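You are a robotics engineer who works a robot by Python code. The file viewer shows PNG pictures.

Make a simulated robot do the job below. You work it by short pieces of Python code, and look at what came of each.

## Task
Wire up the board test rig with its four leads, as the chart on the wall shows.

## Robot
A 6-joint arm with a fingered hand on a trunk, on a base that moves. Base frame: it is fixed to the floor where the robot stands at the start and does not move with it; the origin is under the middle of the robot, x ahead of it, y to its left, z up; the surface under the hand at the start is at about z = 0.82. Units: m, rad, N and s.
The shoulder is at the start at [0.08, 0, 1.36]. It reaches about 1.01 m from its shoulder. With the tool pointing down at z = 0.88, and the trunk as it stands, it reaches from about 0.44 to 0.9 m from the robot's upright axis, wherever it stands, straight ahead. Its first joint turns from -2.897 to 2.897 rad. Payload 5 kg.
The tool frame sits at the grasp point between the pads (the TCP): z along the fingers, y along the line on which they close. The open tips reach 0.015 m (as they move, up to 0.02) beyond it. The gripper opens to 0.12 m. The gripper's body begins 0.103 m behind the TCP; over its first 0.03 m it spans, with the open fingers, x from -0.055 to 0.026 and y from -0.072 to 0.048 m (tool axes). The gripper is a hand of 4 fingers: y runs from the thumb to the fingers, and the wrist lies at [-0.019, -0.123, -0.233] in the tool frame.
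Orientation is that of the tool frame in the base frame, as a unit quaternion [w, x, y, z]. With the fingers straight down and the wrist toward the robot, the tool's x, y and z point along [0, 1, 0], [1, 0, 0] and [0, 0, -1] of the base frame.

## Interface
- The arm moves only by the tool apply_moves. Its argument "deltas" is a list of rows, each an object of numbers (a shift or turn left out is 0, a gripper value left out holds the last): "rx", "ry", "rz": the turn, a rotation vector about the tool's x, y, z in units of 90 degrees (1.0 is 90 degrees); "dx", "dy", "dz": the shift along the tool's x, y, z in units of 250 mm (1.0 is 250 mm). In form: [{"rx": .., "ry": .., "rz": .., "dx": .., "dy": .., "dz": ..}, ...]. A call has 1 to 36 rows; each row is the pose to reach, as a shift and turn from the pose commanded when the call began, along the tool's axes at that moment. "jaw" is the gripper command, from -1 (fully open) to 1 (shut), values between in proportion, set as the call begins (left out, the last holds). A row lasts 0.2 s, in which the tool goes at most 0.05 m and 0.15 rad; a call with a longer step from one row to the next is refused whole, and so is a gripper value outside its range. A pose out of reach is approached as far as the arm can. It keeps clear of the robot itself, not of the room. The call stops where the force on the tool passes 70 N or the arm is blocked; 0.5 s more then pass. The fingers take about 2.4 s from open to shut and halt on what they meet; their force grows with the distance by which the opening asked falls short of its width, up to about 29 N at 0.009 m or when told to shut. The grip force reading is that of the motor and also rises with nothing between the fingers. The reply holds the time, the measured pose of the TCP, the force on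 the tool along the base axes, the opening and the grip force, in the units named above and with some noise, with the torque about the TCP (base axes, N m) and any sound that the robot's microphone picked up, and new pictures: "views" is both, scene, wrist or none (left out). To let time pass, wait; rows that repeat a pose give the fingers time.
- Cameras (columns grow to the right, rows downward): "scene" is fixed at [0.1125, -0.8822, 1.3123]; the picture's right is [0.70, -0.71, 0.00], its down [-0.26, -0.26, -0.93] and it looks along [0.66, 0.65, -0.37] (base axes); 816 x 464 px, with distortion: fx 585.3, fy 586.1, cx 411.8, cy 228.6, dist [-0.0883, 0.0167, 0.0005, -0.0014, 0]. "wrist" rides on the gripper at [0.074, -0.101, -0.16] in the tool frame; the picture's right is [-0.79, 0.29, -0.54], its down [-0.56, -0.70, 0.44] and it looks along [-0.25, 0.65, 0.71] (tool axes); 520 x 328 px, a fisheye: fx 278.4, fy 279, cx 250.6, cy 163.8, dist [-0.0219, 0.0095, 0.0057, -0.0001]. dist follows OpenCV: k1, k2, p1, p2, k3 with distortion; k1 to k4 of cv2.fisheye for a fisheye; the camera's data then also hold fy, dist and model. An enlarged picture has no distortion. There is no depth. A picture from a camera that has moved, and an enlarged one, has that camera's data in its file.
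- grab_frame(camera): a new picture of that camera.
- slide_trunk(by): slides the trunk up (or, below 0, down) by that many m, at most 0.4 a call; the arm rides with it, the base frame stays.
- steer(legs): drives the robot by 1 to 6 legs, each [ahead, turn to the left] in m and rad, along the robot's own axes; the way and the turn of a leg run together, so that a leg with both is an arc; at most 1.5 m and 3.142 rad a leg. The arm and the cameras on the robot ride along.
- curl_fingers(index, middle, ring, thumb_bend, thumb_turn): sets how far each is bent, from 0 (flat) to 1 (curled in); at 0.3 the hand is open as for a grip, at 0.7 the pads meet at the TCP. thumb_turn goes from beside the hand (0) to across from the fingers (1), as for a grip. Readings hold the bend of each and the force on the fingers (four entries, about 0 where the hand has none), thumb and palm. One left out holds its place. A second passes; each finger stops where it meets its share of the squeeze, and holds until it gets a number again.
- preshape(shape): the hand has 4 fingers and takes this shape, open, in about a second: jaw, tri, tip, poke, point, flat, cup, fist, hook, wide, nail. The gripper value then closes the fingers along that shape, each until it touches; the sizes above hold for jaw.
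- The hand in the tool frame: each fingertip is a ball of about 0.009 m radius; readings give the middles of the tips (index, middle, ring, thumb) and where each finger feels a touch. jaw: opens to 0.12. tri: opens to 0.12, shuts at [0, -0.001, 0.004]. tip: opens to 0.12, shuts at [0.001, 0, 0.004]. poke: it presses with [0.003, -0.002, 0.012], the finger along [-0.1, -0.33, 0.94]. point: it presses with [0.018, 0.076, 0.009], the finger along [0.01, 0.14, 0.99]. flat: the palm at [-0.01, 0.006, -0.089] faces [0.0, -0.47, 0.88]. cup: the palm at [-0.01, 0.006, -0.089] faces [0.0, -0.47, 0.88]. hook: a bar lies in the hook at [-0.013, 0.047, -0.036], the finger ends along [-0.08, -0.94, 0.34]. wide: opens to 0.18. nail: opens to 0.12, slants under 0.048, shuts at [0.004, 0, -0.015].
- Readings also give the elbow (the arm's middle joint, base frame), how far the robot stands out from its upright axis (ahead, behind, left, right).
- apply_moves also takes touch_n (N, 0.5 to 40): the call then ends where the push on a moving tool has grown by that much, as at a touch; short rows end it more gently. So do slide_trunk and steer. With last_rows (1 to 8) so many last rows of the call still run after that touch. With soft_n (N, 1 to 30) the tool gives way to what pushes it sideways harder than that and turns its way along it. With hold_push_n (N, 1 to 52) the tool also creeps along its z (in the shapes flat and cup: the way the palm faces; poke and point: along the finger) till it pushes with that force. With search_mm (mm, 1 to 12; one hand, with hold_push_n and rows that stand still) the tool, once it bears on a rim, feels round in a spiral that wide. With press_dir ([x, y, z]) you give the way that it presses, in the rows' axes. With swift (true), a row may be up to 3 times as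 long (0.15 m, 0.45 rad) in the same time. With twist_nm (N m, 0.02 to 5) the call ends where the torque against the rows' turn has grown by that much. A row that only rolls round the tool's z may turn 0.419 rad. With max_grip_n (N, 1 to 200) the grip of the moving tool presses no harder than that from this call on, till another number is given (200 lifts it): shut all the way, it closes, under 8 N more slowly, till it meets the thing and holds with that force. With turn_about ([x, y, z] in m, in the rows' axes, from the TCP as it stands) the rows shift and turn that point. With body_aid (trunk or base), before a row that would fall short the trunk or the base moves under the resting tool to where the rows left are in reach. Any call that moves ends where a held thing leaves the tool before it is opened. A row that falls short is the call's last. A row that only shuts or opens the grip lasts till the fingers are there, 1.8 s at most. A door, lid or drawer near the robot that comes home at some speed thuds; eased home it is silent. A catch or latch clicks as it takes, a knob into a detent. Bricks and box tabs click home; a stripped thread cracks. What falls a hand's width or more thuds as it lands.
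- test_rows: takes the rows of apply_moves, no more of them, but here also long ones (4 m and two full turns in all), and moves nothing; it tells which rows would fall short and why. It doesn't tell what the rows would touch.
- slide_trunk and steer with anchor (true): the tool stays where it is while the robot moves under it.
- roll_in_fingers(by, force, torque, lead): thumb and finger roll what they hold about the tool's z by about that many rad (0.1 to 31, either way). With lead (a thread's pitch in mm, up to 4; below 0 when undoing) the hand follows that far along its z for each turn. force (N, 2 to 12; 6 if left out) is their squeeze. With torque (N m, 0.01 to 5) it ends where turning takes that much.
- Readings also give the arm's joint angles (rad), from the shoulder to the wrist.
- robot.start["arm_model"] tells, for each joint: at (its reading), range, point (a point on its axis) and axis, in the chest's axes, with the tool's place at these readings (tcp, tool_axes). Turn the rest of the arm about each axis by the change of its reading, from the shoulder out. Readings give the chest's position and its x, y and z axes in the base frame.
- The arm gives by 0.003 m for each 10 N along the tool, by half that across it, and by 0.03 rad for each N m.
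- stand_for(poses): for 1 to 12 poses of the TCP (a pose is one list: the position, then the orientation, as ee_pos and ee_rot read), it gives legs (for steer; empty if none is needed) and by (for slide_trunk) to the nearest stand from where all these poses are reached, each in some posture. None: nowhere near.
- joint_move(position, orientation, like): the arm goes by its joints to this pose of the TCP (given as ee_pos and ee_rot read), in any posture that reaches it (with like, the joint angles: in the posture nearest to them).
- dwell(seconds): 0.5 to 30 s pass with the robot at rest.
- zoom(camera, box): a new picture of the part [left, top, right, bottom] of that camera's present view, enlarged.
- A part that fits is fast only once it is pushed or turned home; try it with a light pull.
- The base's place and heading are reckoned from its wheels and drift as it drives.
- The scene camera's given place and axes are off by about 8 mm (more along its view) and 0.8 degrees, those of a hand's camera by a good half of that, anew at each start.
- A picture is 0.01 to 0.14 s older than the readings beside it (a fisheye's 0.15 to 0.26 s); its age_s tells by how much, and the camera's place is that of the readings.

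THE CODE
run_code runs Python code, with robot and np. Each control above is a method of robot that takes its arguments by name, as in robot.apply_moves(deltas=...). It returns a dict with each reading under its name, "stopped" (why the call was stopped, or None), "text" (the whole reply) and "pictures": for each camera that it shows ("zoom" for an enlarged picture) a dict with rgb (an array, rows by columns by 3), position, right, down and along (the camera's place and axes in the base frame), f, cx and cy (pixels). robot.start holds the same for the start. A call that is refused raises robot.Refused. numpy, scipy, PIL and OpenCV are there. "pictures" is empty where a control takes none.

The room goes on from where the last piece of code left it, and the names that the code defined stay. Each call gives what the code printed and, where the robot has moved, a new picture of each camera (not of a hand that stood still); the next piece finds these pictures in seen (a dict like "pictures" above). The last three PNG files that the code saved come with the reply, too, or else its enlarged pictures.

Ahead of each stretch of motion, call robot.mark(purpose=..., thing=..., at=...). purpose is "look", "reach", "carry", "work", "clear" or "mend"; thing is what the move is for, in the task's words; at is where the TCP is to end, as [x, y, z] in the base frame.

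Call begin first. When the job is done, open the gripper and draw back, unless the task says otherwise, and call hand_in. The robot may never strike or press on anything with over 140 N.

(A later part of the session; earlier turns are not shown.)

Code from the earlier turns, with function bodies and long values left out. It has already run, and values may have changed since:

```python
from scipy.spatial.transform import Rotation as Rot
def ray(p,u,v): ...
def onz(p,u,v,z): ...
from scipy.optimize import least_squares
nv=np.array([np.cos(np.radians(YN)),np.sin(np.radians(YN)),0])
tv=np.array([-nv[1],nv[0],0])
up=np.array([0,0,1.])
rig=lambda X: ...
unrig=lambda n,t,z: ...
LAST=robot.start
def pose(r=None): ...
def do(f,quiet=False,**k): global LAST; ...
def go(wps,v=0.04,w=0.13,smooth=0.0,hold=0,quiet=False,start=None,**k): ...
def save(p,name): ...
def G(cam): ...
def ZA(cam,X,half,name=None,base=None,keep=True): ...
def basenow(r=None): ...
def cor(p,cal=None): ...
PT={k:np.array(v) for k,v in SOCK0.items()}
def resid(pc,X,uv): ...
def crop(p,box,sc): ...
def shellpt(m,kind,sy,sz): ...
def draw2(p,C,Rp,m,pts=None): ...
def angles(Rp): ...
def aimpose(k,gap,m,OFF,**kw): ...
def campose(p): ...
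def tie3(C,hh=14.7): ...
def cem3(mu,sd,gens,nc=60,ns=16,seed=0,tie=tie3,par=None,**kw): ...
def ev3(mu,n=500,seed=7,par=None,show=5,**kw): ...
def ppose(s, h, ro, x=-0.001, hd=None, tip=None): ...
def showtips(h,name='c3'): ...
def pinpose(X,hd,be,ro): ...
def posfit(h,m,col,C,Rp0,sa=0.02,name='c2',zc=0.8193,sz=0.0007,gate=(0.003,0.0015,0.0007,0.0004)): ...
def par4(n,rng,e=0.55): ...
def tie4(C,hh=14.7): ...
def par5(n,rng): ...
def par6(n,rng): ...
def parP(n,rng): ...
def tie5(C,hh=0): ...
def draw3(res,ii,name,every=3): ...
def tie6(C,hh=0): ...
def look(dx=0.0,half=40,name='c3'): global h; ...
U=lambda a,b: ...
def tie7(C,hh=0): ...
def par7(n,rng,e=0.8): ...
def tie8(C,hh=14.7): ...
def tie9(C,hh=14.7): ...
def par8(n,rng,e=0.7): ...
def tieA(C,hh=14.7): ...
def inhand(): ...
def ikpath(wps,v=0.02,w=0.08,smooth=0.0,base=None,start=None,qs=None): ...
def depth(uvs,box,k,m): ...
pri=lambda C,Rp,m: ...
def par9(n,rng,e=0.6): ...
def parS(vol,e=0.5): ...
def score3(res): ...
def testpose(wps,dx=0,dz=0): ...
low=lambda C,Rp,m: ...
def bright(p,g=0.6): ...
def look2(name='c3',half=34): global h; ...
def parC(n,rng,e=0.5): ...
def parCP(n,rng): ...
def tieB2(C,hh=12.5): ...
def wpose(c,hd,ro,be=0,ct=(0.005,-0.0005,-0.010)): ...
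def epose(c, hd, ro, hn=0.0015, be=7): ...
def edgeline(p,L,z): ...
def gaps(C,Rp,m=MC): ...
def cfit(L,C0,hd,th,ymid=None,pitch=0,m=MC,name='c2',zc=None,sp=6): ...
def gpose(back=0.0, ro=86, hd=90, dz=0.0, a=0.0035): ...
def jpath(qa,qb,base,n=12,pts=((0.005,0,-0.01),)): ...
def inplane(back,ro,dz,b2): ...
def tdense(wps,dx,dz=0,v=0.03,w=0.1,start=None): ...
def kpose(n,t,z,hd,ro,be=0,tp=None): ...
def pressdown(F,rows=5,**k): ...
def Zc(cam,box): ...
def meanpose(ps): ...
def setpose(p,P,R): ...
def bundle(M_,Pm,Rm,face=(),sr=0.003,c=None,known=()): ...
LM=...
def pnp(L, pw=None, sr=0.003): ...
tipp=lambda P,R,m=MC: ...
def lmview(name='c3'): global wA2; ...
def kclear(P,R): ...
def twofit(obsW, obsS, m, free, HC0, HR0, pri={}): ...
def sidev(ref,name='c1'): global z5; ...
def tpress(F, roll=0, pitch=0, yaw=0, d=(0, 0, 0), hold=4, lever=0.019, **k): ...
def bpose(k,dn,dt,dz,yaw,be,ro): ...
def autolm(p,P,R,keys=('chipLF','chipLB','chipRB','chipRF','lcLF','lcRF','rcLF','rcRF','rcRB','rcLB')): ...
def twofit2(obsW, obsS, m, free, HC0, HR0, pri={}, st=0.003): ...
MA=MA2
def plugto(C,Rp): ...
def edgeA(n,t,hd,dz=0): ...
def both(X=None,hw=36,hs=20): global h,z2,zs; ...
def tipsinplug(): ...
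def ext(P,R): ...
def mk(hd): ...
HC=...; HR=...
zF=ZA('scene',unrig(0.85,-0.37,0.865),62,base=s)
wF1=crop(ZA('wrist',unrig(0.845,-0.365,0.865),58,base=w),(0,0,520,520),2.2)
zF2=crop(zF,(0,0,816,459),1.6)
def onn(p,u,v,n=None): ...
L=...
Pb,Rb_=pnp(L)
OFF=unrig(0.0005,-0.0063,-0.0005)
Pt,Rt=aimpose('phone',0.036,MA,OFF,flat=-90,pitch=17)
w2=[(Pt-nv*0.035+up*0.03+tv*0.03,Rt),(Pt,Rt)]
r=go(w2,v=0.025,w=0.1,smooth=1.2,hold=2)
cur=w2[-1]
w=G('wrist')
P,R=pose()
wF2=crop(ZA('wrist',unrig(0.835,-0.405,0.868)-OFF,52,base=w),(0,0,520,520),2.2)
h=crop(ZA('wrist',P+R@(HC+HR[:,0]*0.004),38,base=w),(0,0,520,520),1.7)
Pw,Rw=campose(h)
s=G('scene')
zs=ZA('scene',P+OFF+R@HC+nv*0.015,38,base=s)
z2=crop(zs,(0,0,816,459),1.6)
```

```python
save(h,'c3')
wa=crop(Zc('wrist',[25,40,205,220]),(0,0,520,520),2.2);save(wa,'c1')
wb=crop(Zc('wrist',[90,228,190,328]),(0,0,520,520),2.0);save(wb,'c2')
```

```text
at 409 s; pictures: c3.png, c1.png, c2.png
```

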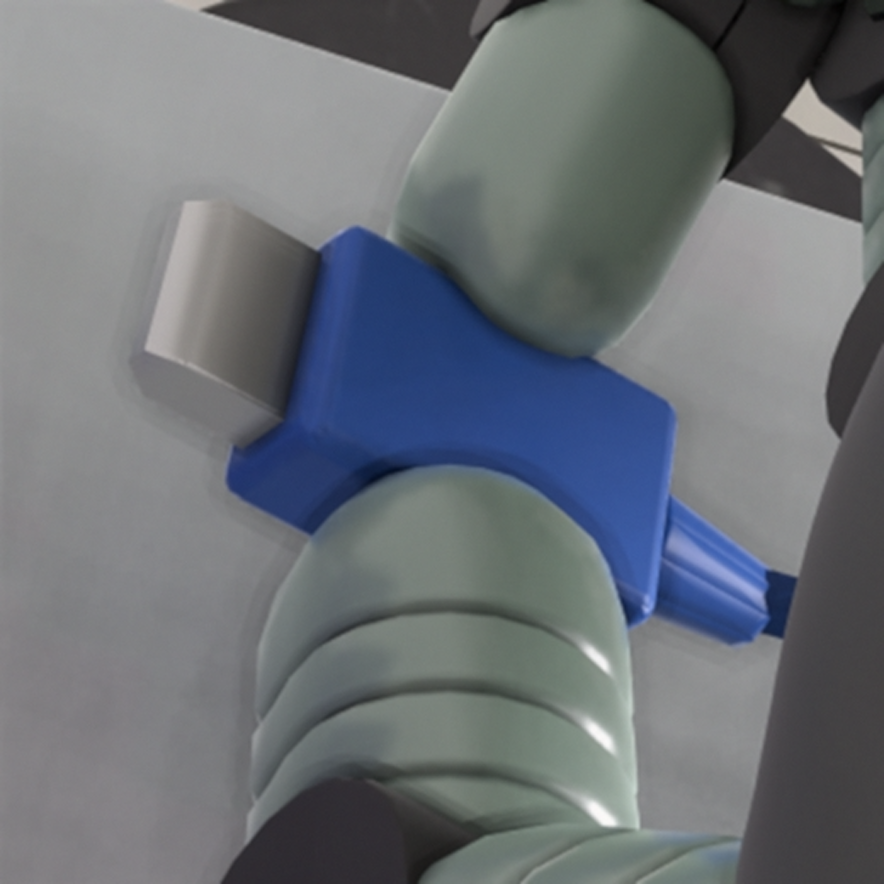

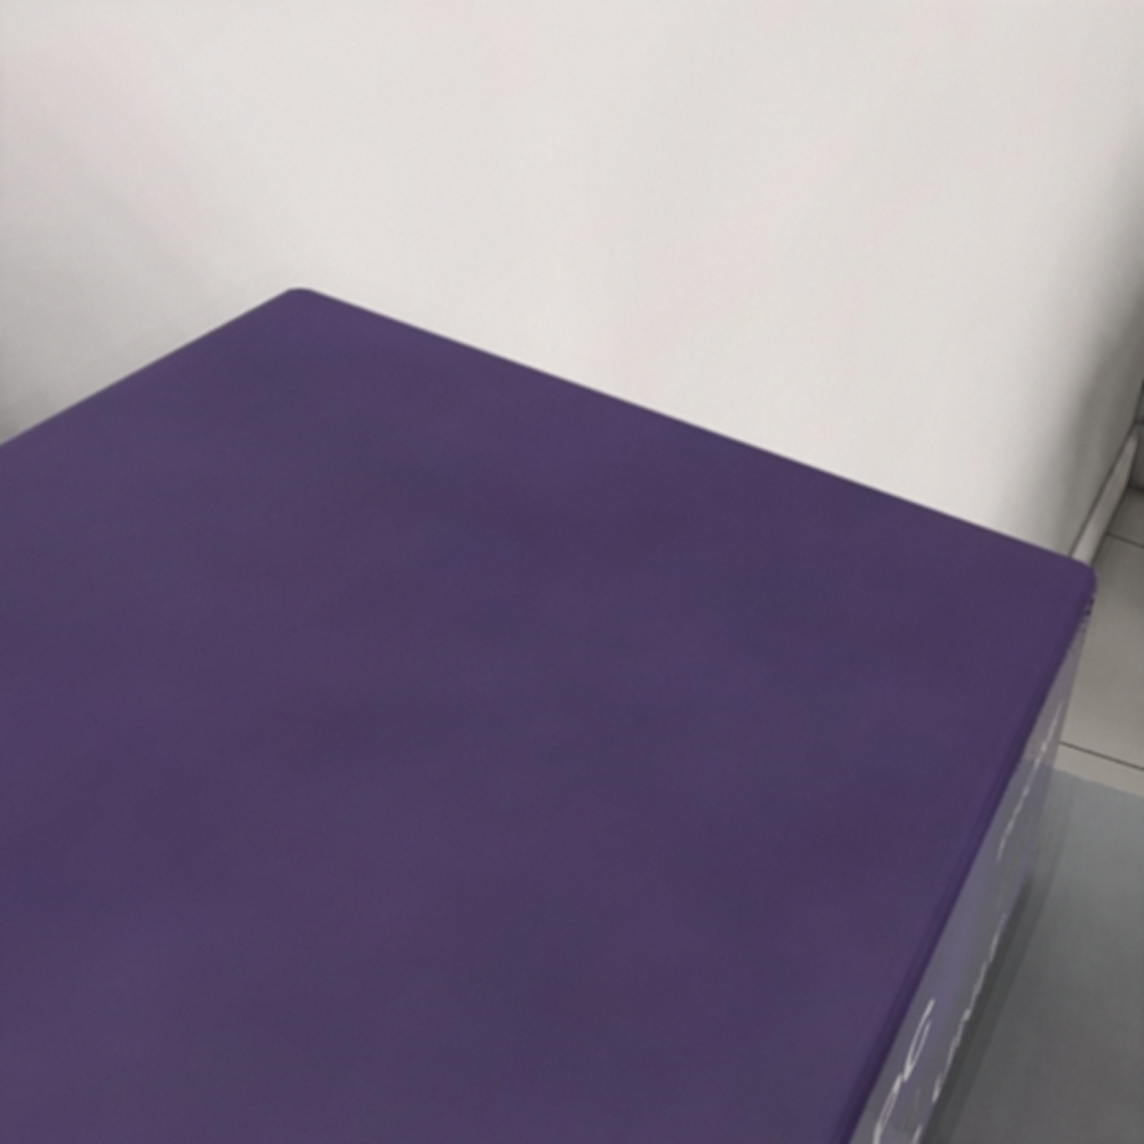

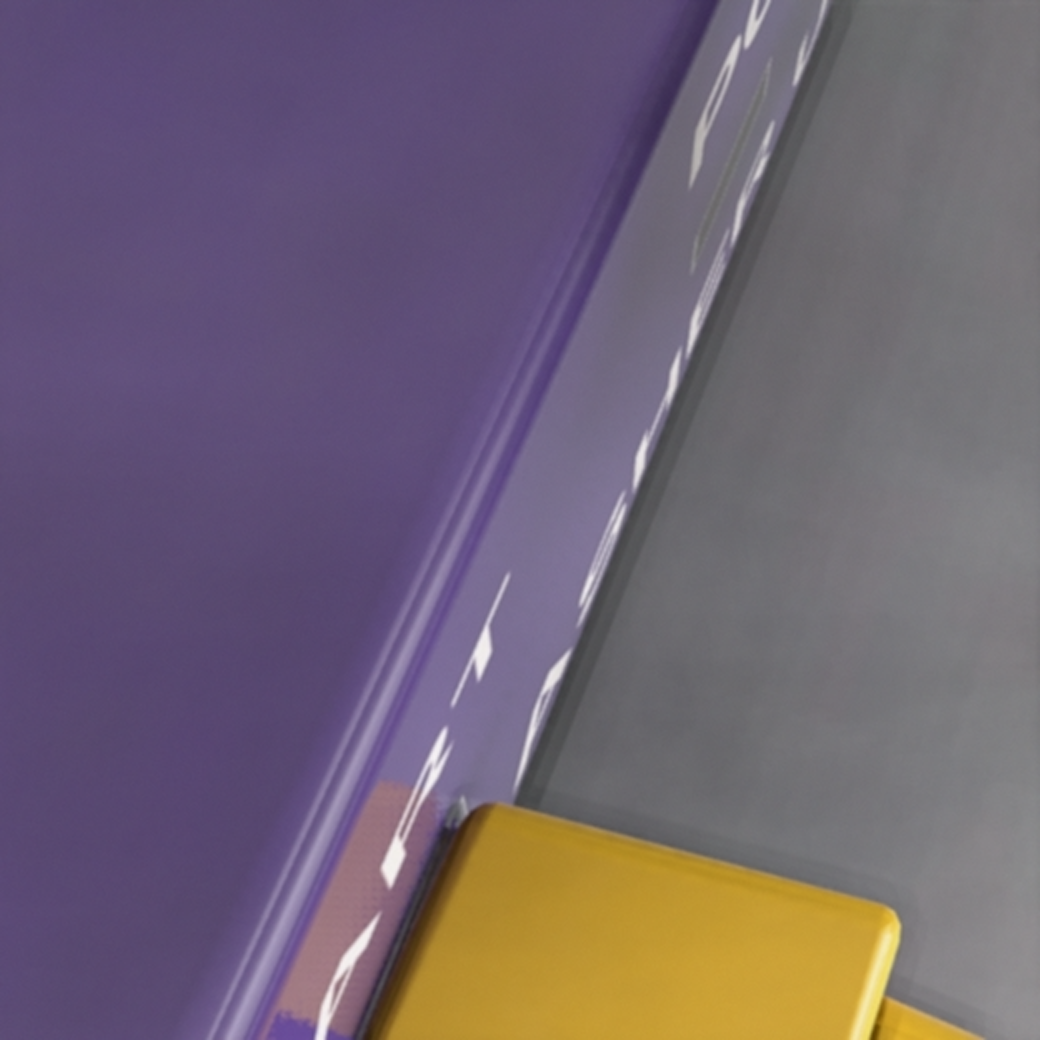

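```python
LM['flE2']=onn(zF2,760,431);LM['flT2']=onn(zF2,460,238);LM['flPC']=onn(zF2,527,316)
L=[('phTR',wF2,(585,317)),('phBL',wF2,(505,541)),('pcTR',wF2,(314,972)),('flE2',wF2,(659,43)),('flP',wF2,(502,433)),('flT',wF2,(521,552)),
   ('pcTR',wb,(771,58)),('pcBL',wb,(692,274)),('flT2',wb,(509,573)),('flPC',wb,(690,188)),('flRB',wa,(298,289))]
for p_ in (wF2,wa,wb,h): print(rig(campose(p_)[0]))
Pb,Rb_=pnp(L)
print('true',rig(Pb),'cmd',rig(cur[0]),'true-cmd',((rig(Pb)-rig(cur[0]))*1000).round(1),np.degrees(rig(Rot.from_matrix(Rb_@cur[1].T).as_rotvec())).round(2))
Pw,Rw=campose(h)
LW=[('c',(1,1,-1),(358,229),0.0002),('c',(1,-1,1),(229,483),0.0002),('c',(-1,1,-1),(673,407),0.0002),('c',(-1,-1,-1),(650,613),0.0003),
 ('sh',(1,-1),(228,202),0.0002),('sh',(-1,1),(145,393),0.0003),('tip',(-1,1),(131,360),0.0003),('tip',(1,-1),(184,203),0.0002),('sh',(-1,-1),(189,364),0.0002),('tip',(-1,-1),(146,349),0.0002),('root',(-1,-1),(286,419),0.0003),('root',(-1,1),(241,448),0.0003)]
def wristfit(p,LW,m,HC0,HR0,sy=0.0004,y0=None,sr=0.06):
    Pw,Rw=campose(p);pc=cor(p);y0=HC0[1] if y0 is None else y0
    def pt(kind,d):
        if kind=='c': return np.array(d)*(np.array([m['L'],m['W'],m['H']])/2-0.00042)
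        if kind=='boot': return np.array([-m['L']/2-m['bL']*d,0,0])
        if kind=='root': return np.array([m['L']/2,d[0]*m['sW']/2,d[1]*m['sH']/2])
        return shellpt(m,kind,*d)
    def f(x):
        r_=HR0@Rot.from_rotvec(x[3:]).as_matrix()
        return np.r_[np.concatenate([resid(pc,Pw+Rw@(x[:3]+r_@pt(k,d)),uv)/s_ for k,d,uv,s_ in LW]),(x[1]-y0)/sy,x[3:]/sr]
    s_=least_squares(f,np.r_[HC0,0,0,0],x_scale=[.001]*3+[.02]*3);sd=np.sqrt(np.diag(np.linalg.inv(s_.jac.T@s_.jac)))
    print('sd',(sd[:3]*1000).round(2),np.degrees(sd[3:]).round(1),'res',s_.fun.round(1));return s_.x[:3],HR0@Rot.from_rotvec(s_.x[3:]).as_matrix()
HCo,HRo=HC.copy(),HR.copy()
HC,HR=wristfit(h,LW,MA,HC,HR,y0=-0.0014);inhand();tipsinplug()
print('tip now',tipp(Pb,Rb_,MA),angles(Rb_@HR))
save(draw2(h,Pw+Rw@HC,Rw@HR,MA),'c3');save(draw2(z2,Pb+Rb_@HC,Rb_@HR,MA),'c1')
```

```text
[ 0.7832 -0.4145  0.84  ]
[ 0.7832 -0.4145  0.84  ]
[ 0.7832 -0.4145  0.84  ]
[ 0.7832 -0.4145  0.84  ]
off(rig) mm [-2.27 -5.6   0.75] rot [ 0.1   0.21 -0.12] sd [0.08 0.25 0.36] res [-0.5 -0.8 -2.   1.9 -1.  -0.5  2.8 -5.2  0.8  2.   0.7  0.4 -0.9 -0.7 -1.8  1.   1.1 -2.8  0.4  3.   0.9  1.9]
true [ 0.7809 -0.4201  0.8408] cmd [ 0.782  -0.4137  0.8404] true-cmd [-1.  -6.4  0.4] [ 0.01  0.31 -0.03]
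sd [0.25 0.35 0.52] [1.  0.7 0.5] res [-1.  -0.7  0.3  0.9 -0.2  0.5 -0.4 -0.4 -0.1 -0.9  0.   0.5 -0.2  0.4  1.  -0.4 -1.3  0.1  0.4 -0.3  0.4  0.3  1.3  0.6  0.1 -0.2 -0.4  0.7]
HC [  2.2  -1.4 -10.4] in-hand yaw(left) 4.4 lean 0.0 alpha 96.3
ball [ 2.2 12.6 -5.8] touch [-1.2  7.6 -3. ]
ball [  1.7 -16.3  -3.8] touch [ 1.8 -8.7 -4.6]
tip now [ 0.8018 -0.4188  0.8571] yaw(rig) -2.6 pitch 15.2 left side up -0.2
at 409 s; pictures: c3.png, c1.png
```

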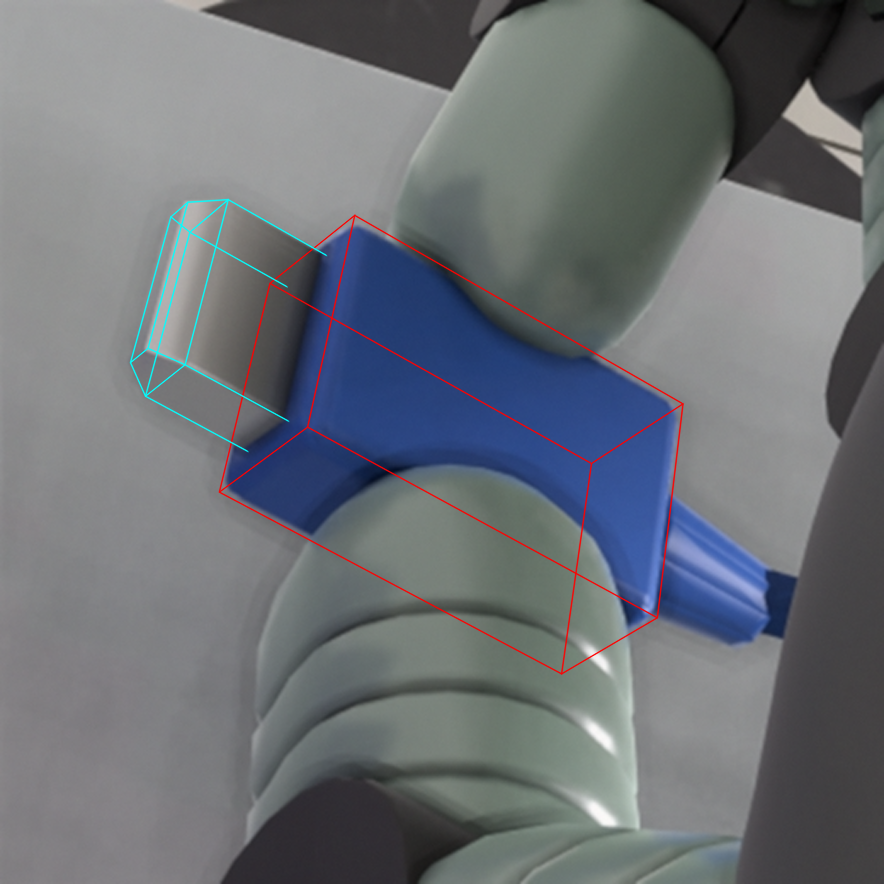

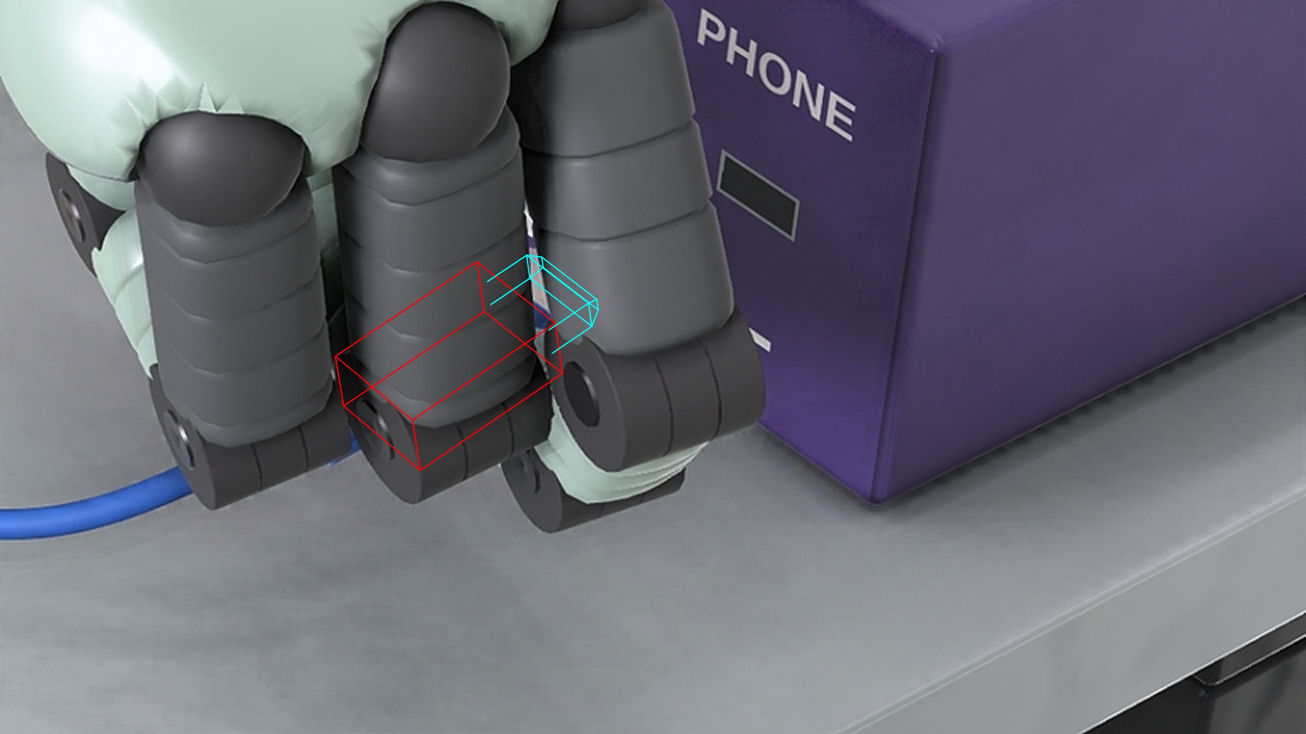

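```python
tg=aimpose('phone',0.003,MA,np.zeros(3),flat=-90,pitch=1.0)
mid=aimpose('phone',0.014,MA,np.zeros(3),flat=-90,pitch=3)
robot.mark(purpose='work',thing='big blue plug into FLASHER PHONE',at=[float(x) for x in aimpose('phone',-0.009,MA,OFF,flat=-90)[0]])
r=go([mid,tg],v=0.006,w=0.05,smooth=0.7,start=(Pb,Rb_),hold=2,max_grip_n=20);cur=tg;print(r['finger forces'])
w=G('wrist');P,R=pose()
h=crop(ZA('wrist',P+R@(HC+HR[:,0]*0.002),38,base=w),(0,0,520,520),1.7);Pw,Rw=campose(h);save(draw2(h,Pw+Rw@HC,Rw@HR,MA),'c3')
wa=crop(Zc('wrist',[60,20,320,280]),(0,0,520,520),2.2);save(wa,'c2')
s=G('scene');zs=ZA('scene',tg[0]+tg[1]@HC+nv*0.005,32,base=s);z2=crop(zs,(0,0,816,459),1.6);save(draw2(z2,tg[0]+tg[1]@HC,tg[1]@HR,MA),'c1')
print('reading+OFF-target',((rig(P+OFF)-rig(tg[0]))*1000).round(1))
```

```text
t 410.7 stop None rig [ 0.813  -0.4144  0.8474] F(rig) [ 0.6 -0.4 -0.4] M [-0.04, 0.01, -0.02] open 0.0083 grip 20.3 q [0.728, 0.799, 0.0, 0.855, -0.688, -1.326, 1.213]
   > mean force: [-0.03, -0.04, 0.09]
   > touch: [[0.0085, 0.0054, -0.0132], -, -, [0.0044, -0.0109, -0.0157]]
   > joints allow a turn about the tool's z of: [0.349, -2.094]
[18.1, 0.1, 0.1, 0.1, 18.3, 0.0]
reading+OFF-target [ 1.3 -0.1  0.4]
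at 411 s; pictures: scene, wrist, c3.png, c2.png, c1.png
```

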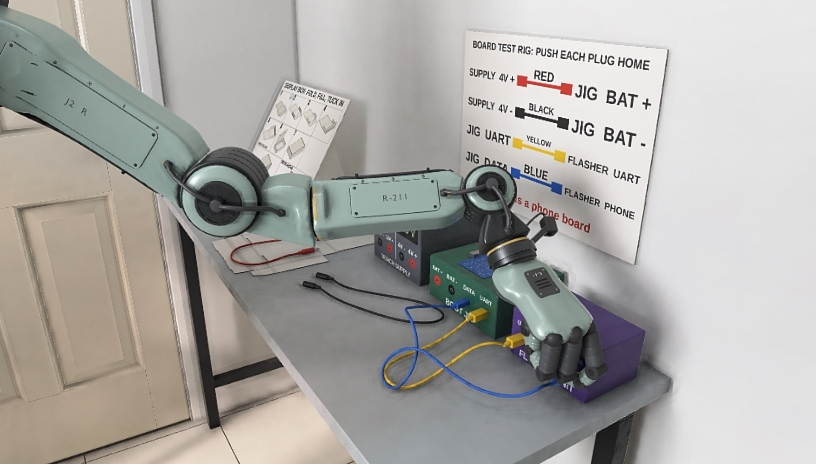

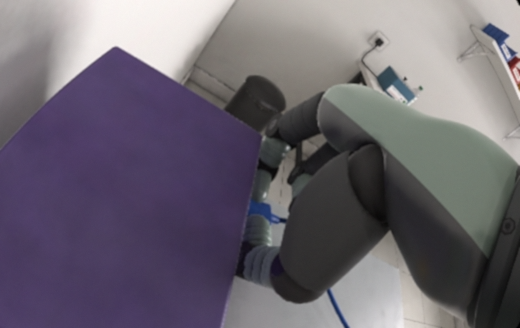

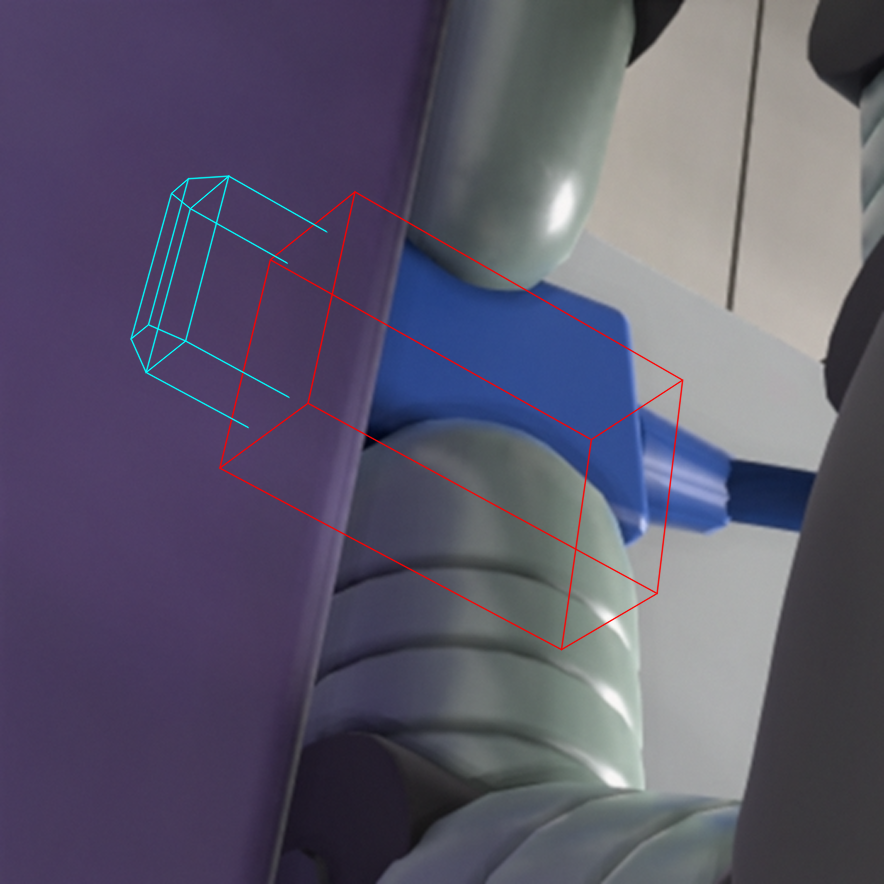

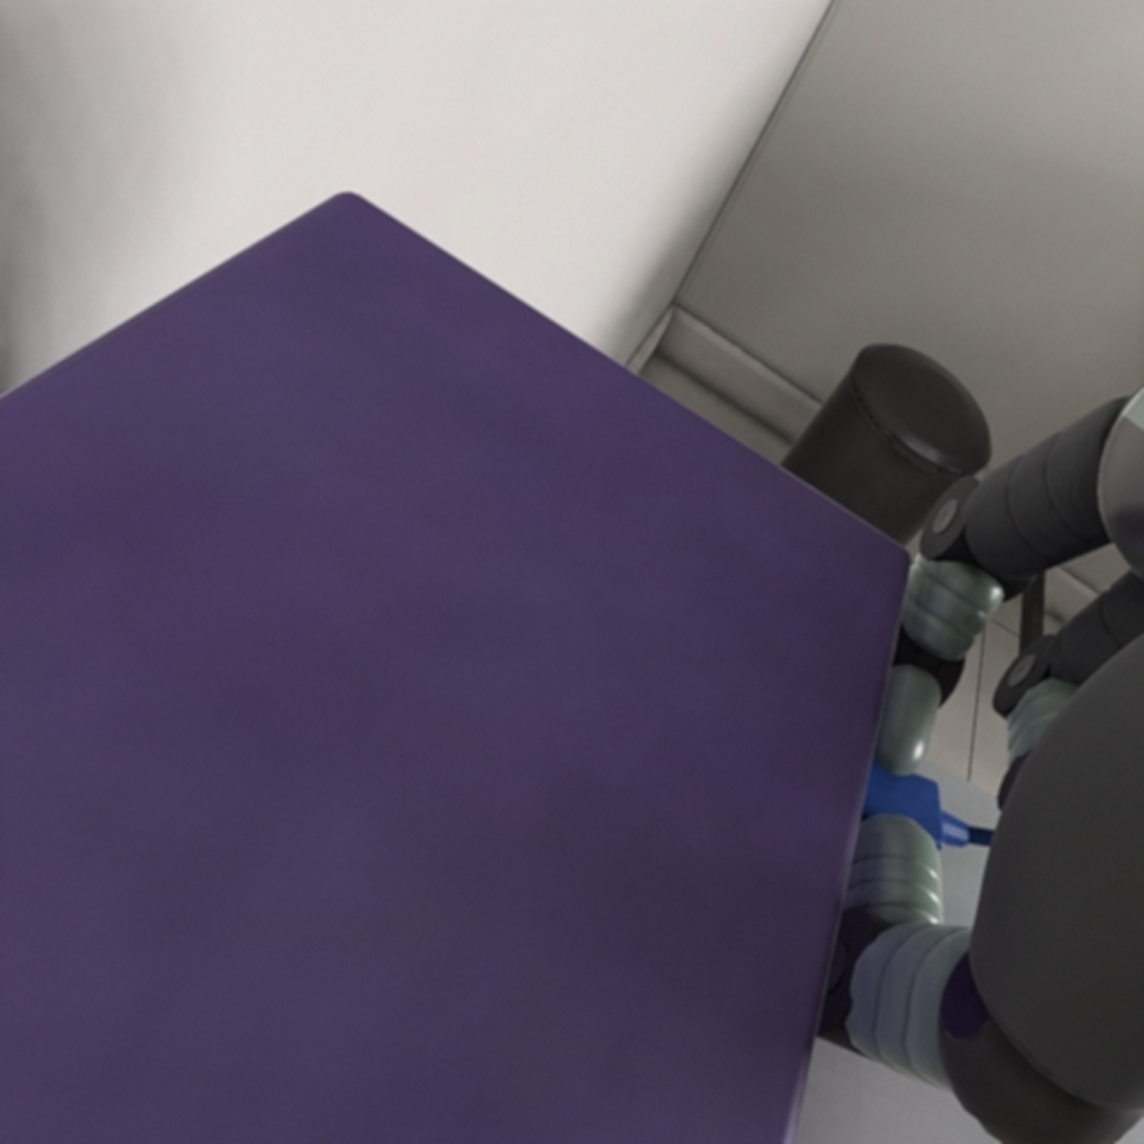

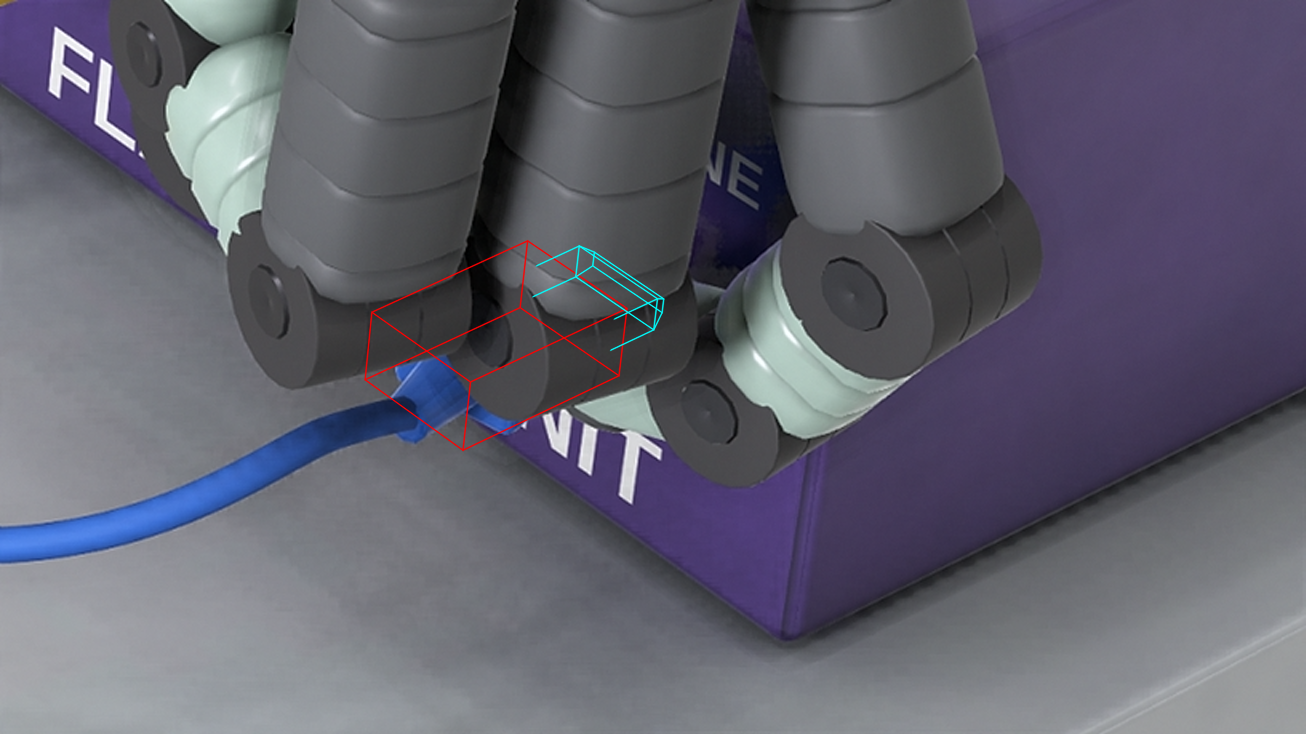

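```python
print(LAST['fingertips'],LAST['bend'])
save(h,'c3')
z3=crop(ZA('scene',tg[0]+tg[1]@HC-nv*0.012,10,base=s),(0,0,816,459),1.4);save(z3,'c1')
LM['flRFw']=onz(cor(setpose(crop(Zc('wrist',[25,40,205,220]),(0,0,520,520),2.2),Pb,Rb_)),1092,570,0.8955);print(rig(LM['flRFw']))
Pb2,Rb2=pnp([('flRB',wa,(347,192)),('flRFw',wa,(907,551))],sr=0.002)
print('true-target',((rig(Pb2)-rig(tg[0]))*1000).round(1))
```

```text
[[0.0107, 0.0109, -0.0159], [-0.0107, -0.0027, -0.069], [-0.0333, -0.0054, -0.078], [0.0025, -0.0162, -0.0173]] [0.75, 1.0, 1.0, 0.48, 1.0]
[ 0.8415 -0.4452  0.8955]
off(rig) mm [-1.05 -6.35 -0.99] rot [ 0.   -0.01 -0.01] sd [0.23 0.45 0.37] res [ 0.1 -0.1 -0.1  0.1]
true-target [-0.6 -0.2 -0.5]
at 411 s; pictures: c3.png, c1.png
```

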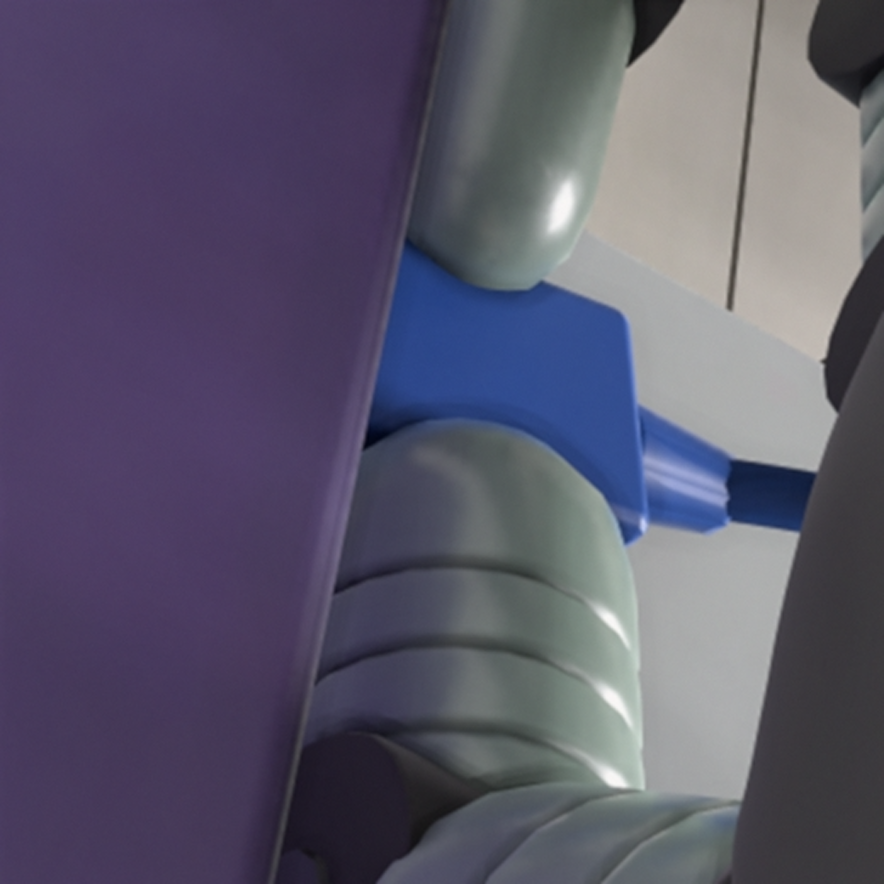

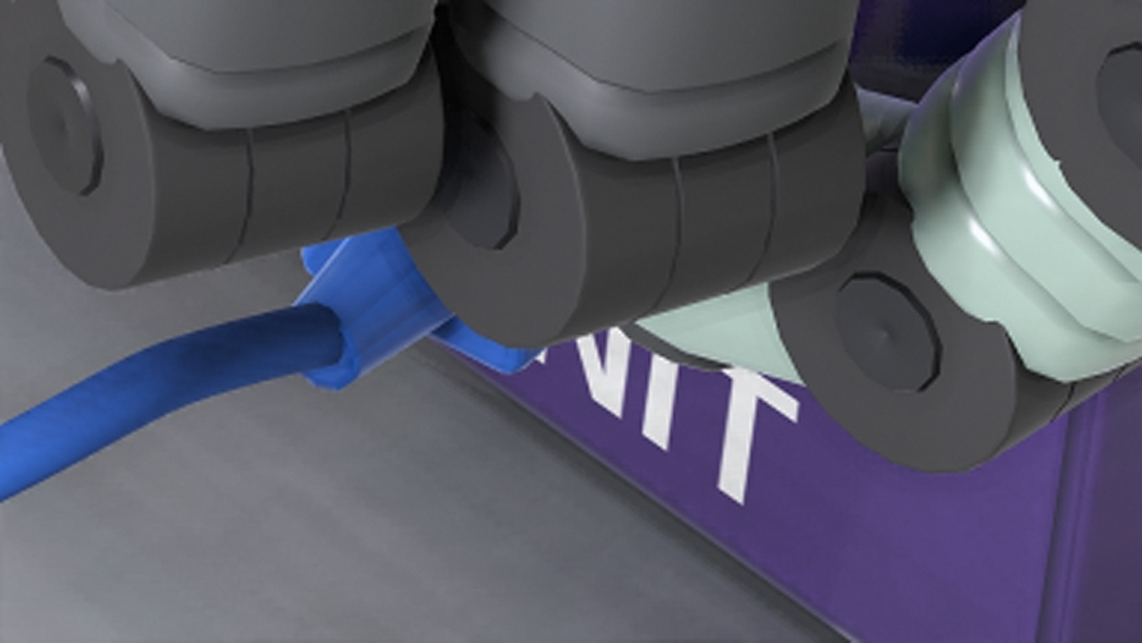

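```python
Pw,Rw=campose(h)
LW=[('c',(-1,1,-1),(624,314),0.0002),('c',(-1,-1,-1),(646,528),0.0003),('e',(0,1,-1),(545,281),0.0002),('boot',1,(718,492),0.0005)]
LS=[('c',(-1,1,1),(520,370),0.0003),('c',(-1,-1,1),(306,268),0.0004),('boot',1,(330,345),0.0005)]
hc,hr,_,shf=twofit2([(h,Pw,Rw,LW)],[(z3,Pb2,Rb2,LS)],MA,[],HC,HR,st=0.0007)
HCs,HRs=HC,HR;HC,HR=hc,hr;inhand();tipsinplug();print('tip now',tipp(Pb2,Rb2,MA),angles(Rb2@HR))
save(draw2(h,Pw+Rw@HC,Rw@HR,MA),'c3');save(draw2(z3,Pb2+shf+Rb2@HC,Rb2@HR,MA),'c1')
```

```text
{} sd [0.36 0.47 0.65] [1.5 1.8 1.2] shift [ 0.4 -0.3  0.1] res [ 0.2 -0.3 -0.   0.4 -0.1 -0.4 -0.5 -0.4  0.1  0.3 -0.2 -0.2  0.   0.4 -0.6  0.1]
HC [  5.4  -2.1 -12.4] in-hand yaw(left) 17.7 lean -4.1 alpha 97.2
ball [ 1.4 13.5 -5. ] touch [ 0.8  7.9 -1.7]
ball [  1.9 -14.8  -3. ] touch [ 2.  -9.  -2.1]
tip now [ 0.8382 -0.4125  0.8597] yaw(rig) 13.8 pitch 3.6 left side up -0.5
at 411 s; pictures: c3.png, c1.png
```

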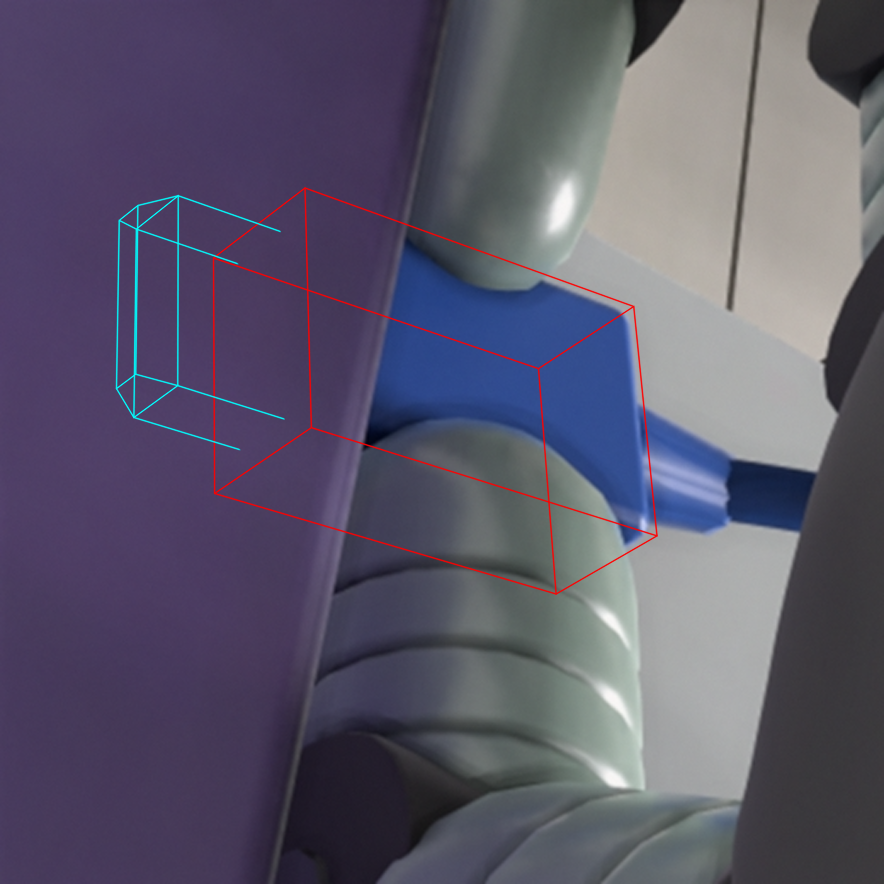

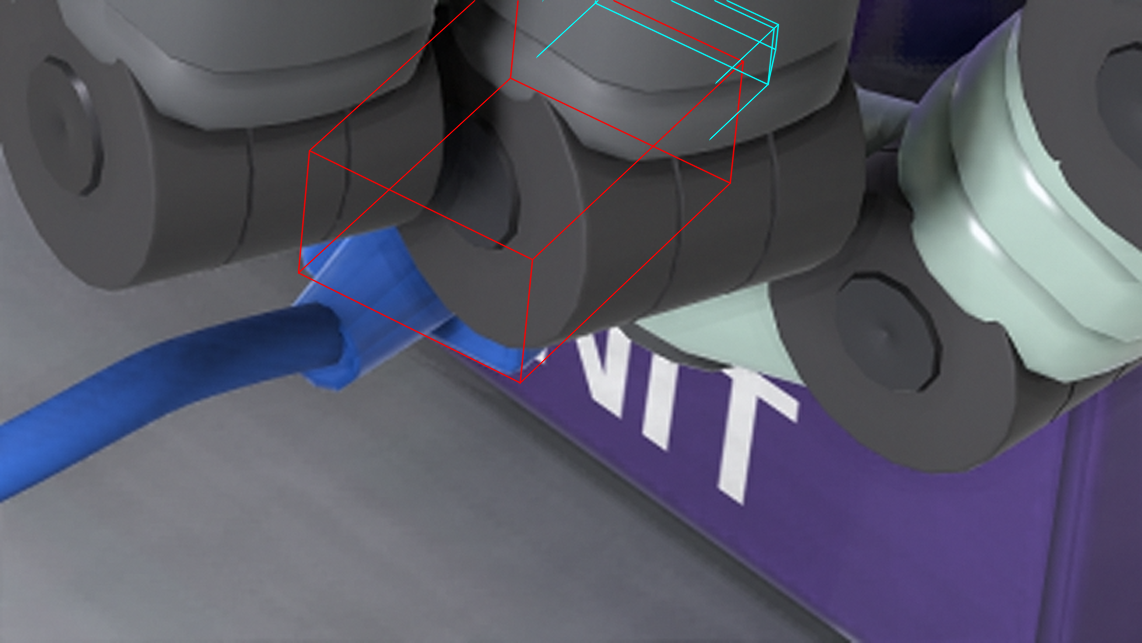

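```python
robot.mark(purpose='mend',thing='big blue plug turned in the pinch',at=[float(x) for x in pose()[0]-nv*0.007])
t1=(Pb2-nv*0.007,Rb2)
r=go([t1],v=0.003,start=(Pb2,Rb2),hold=4,max_grip_n=12);cur=t1
print(r['fingertips'],r['finger forces'],r['bend'])
def backviews():
    global h,wa,z3,s
    w=G('wrist');P,R=pose()
    h=crop(ZA('wrist',P+R@(HC+HR[:,0]*0.002),38,base=w),(0,0,520,520),1.7);save(h,'c3')
    wa=crop(Zc('wrist',[60,20,320,280]),(0,0,520,520),2.2);save(wa,'c2')
    s=G('scene');z3=crop(ZA('scene',P+OFF+R@HC-nv*0.012,10,base=s),(0,0,816,459),1.4);save(z3,'c1')
backviews()
```

```text
t 412.4 stop None rig [ 0.8051 -0.4148  0.847 ] F(rig) [-0.1 -0.2  0.2] M [0.02, 0.0, 0.0] open 0.0089 grip 12.1 q [0.733, 0.771, 0.0, 0.902, -0.682, -1.339, 1.196]
   > mean force: [-0.03, -0.13, 0.04]
   > touch: [[0.0051, 0.0051, -0.0148], -, -, [0.0051, -0.0094, -0.0158]]
   > joints allow a turn about the tool's z of: [0.349, -2.094]
[[0.0048, 0.0116, -0.015], [-0.0107, -0.0027, -0.069], [-0.0333, -0.0054, -0.078], [0.0063, -0.0168, -0.0164]] [11.0, 0.0, 0.0, 0.1, 11.0, 0.0] [0.74, 1.0, 1.0, 0.48, 1.0]
at 412 s; pictures: scene, wrist, c3.png, c2.png, c1.png
```

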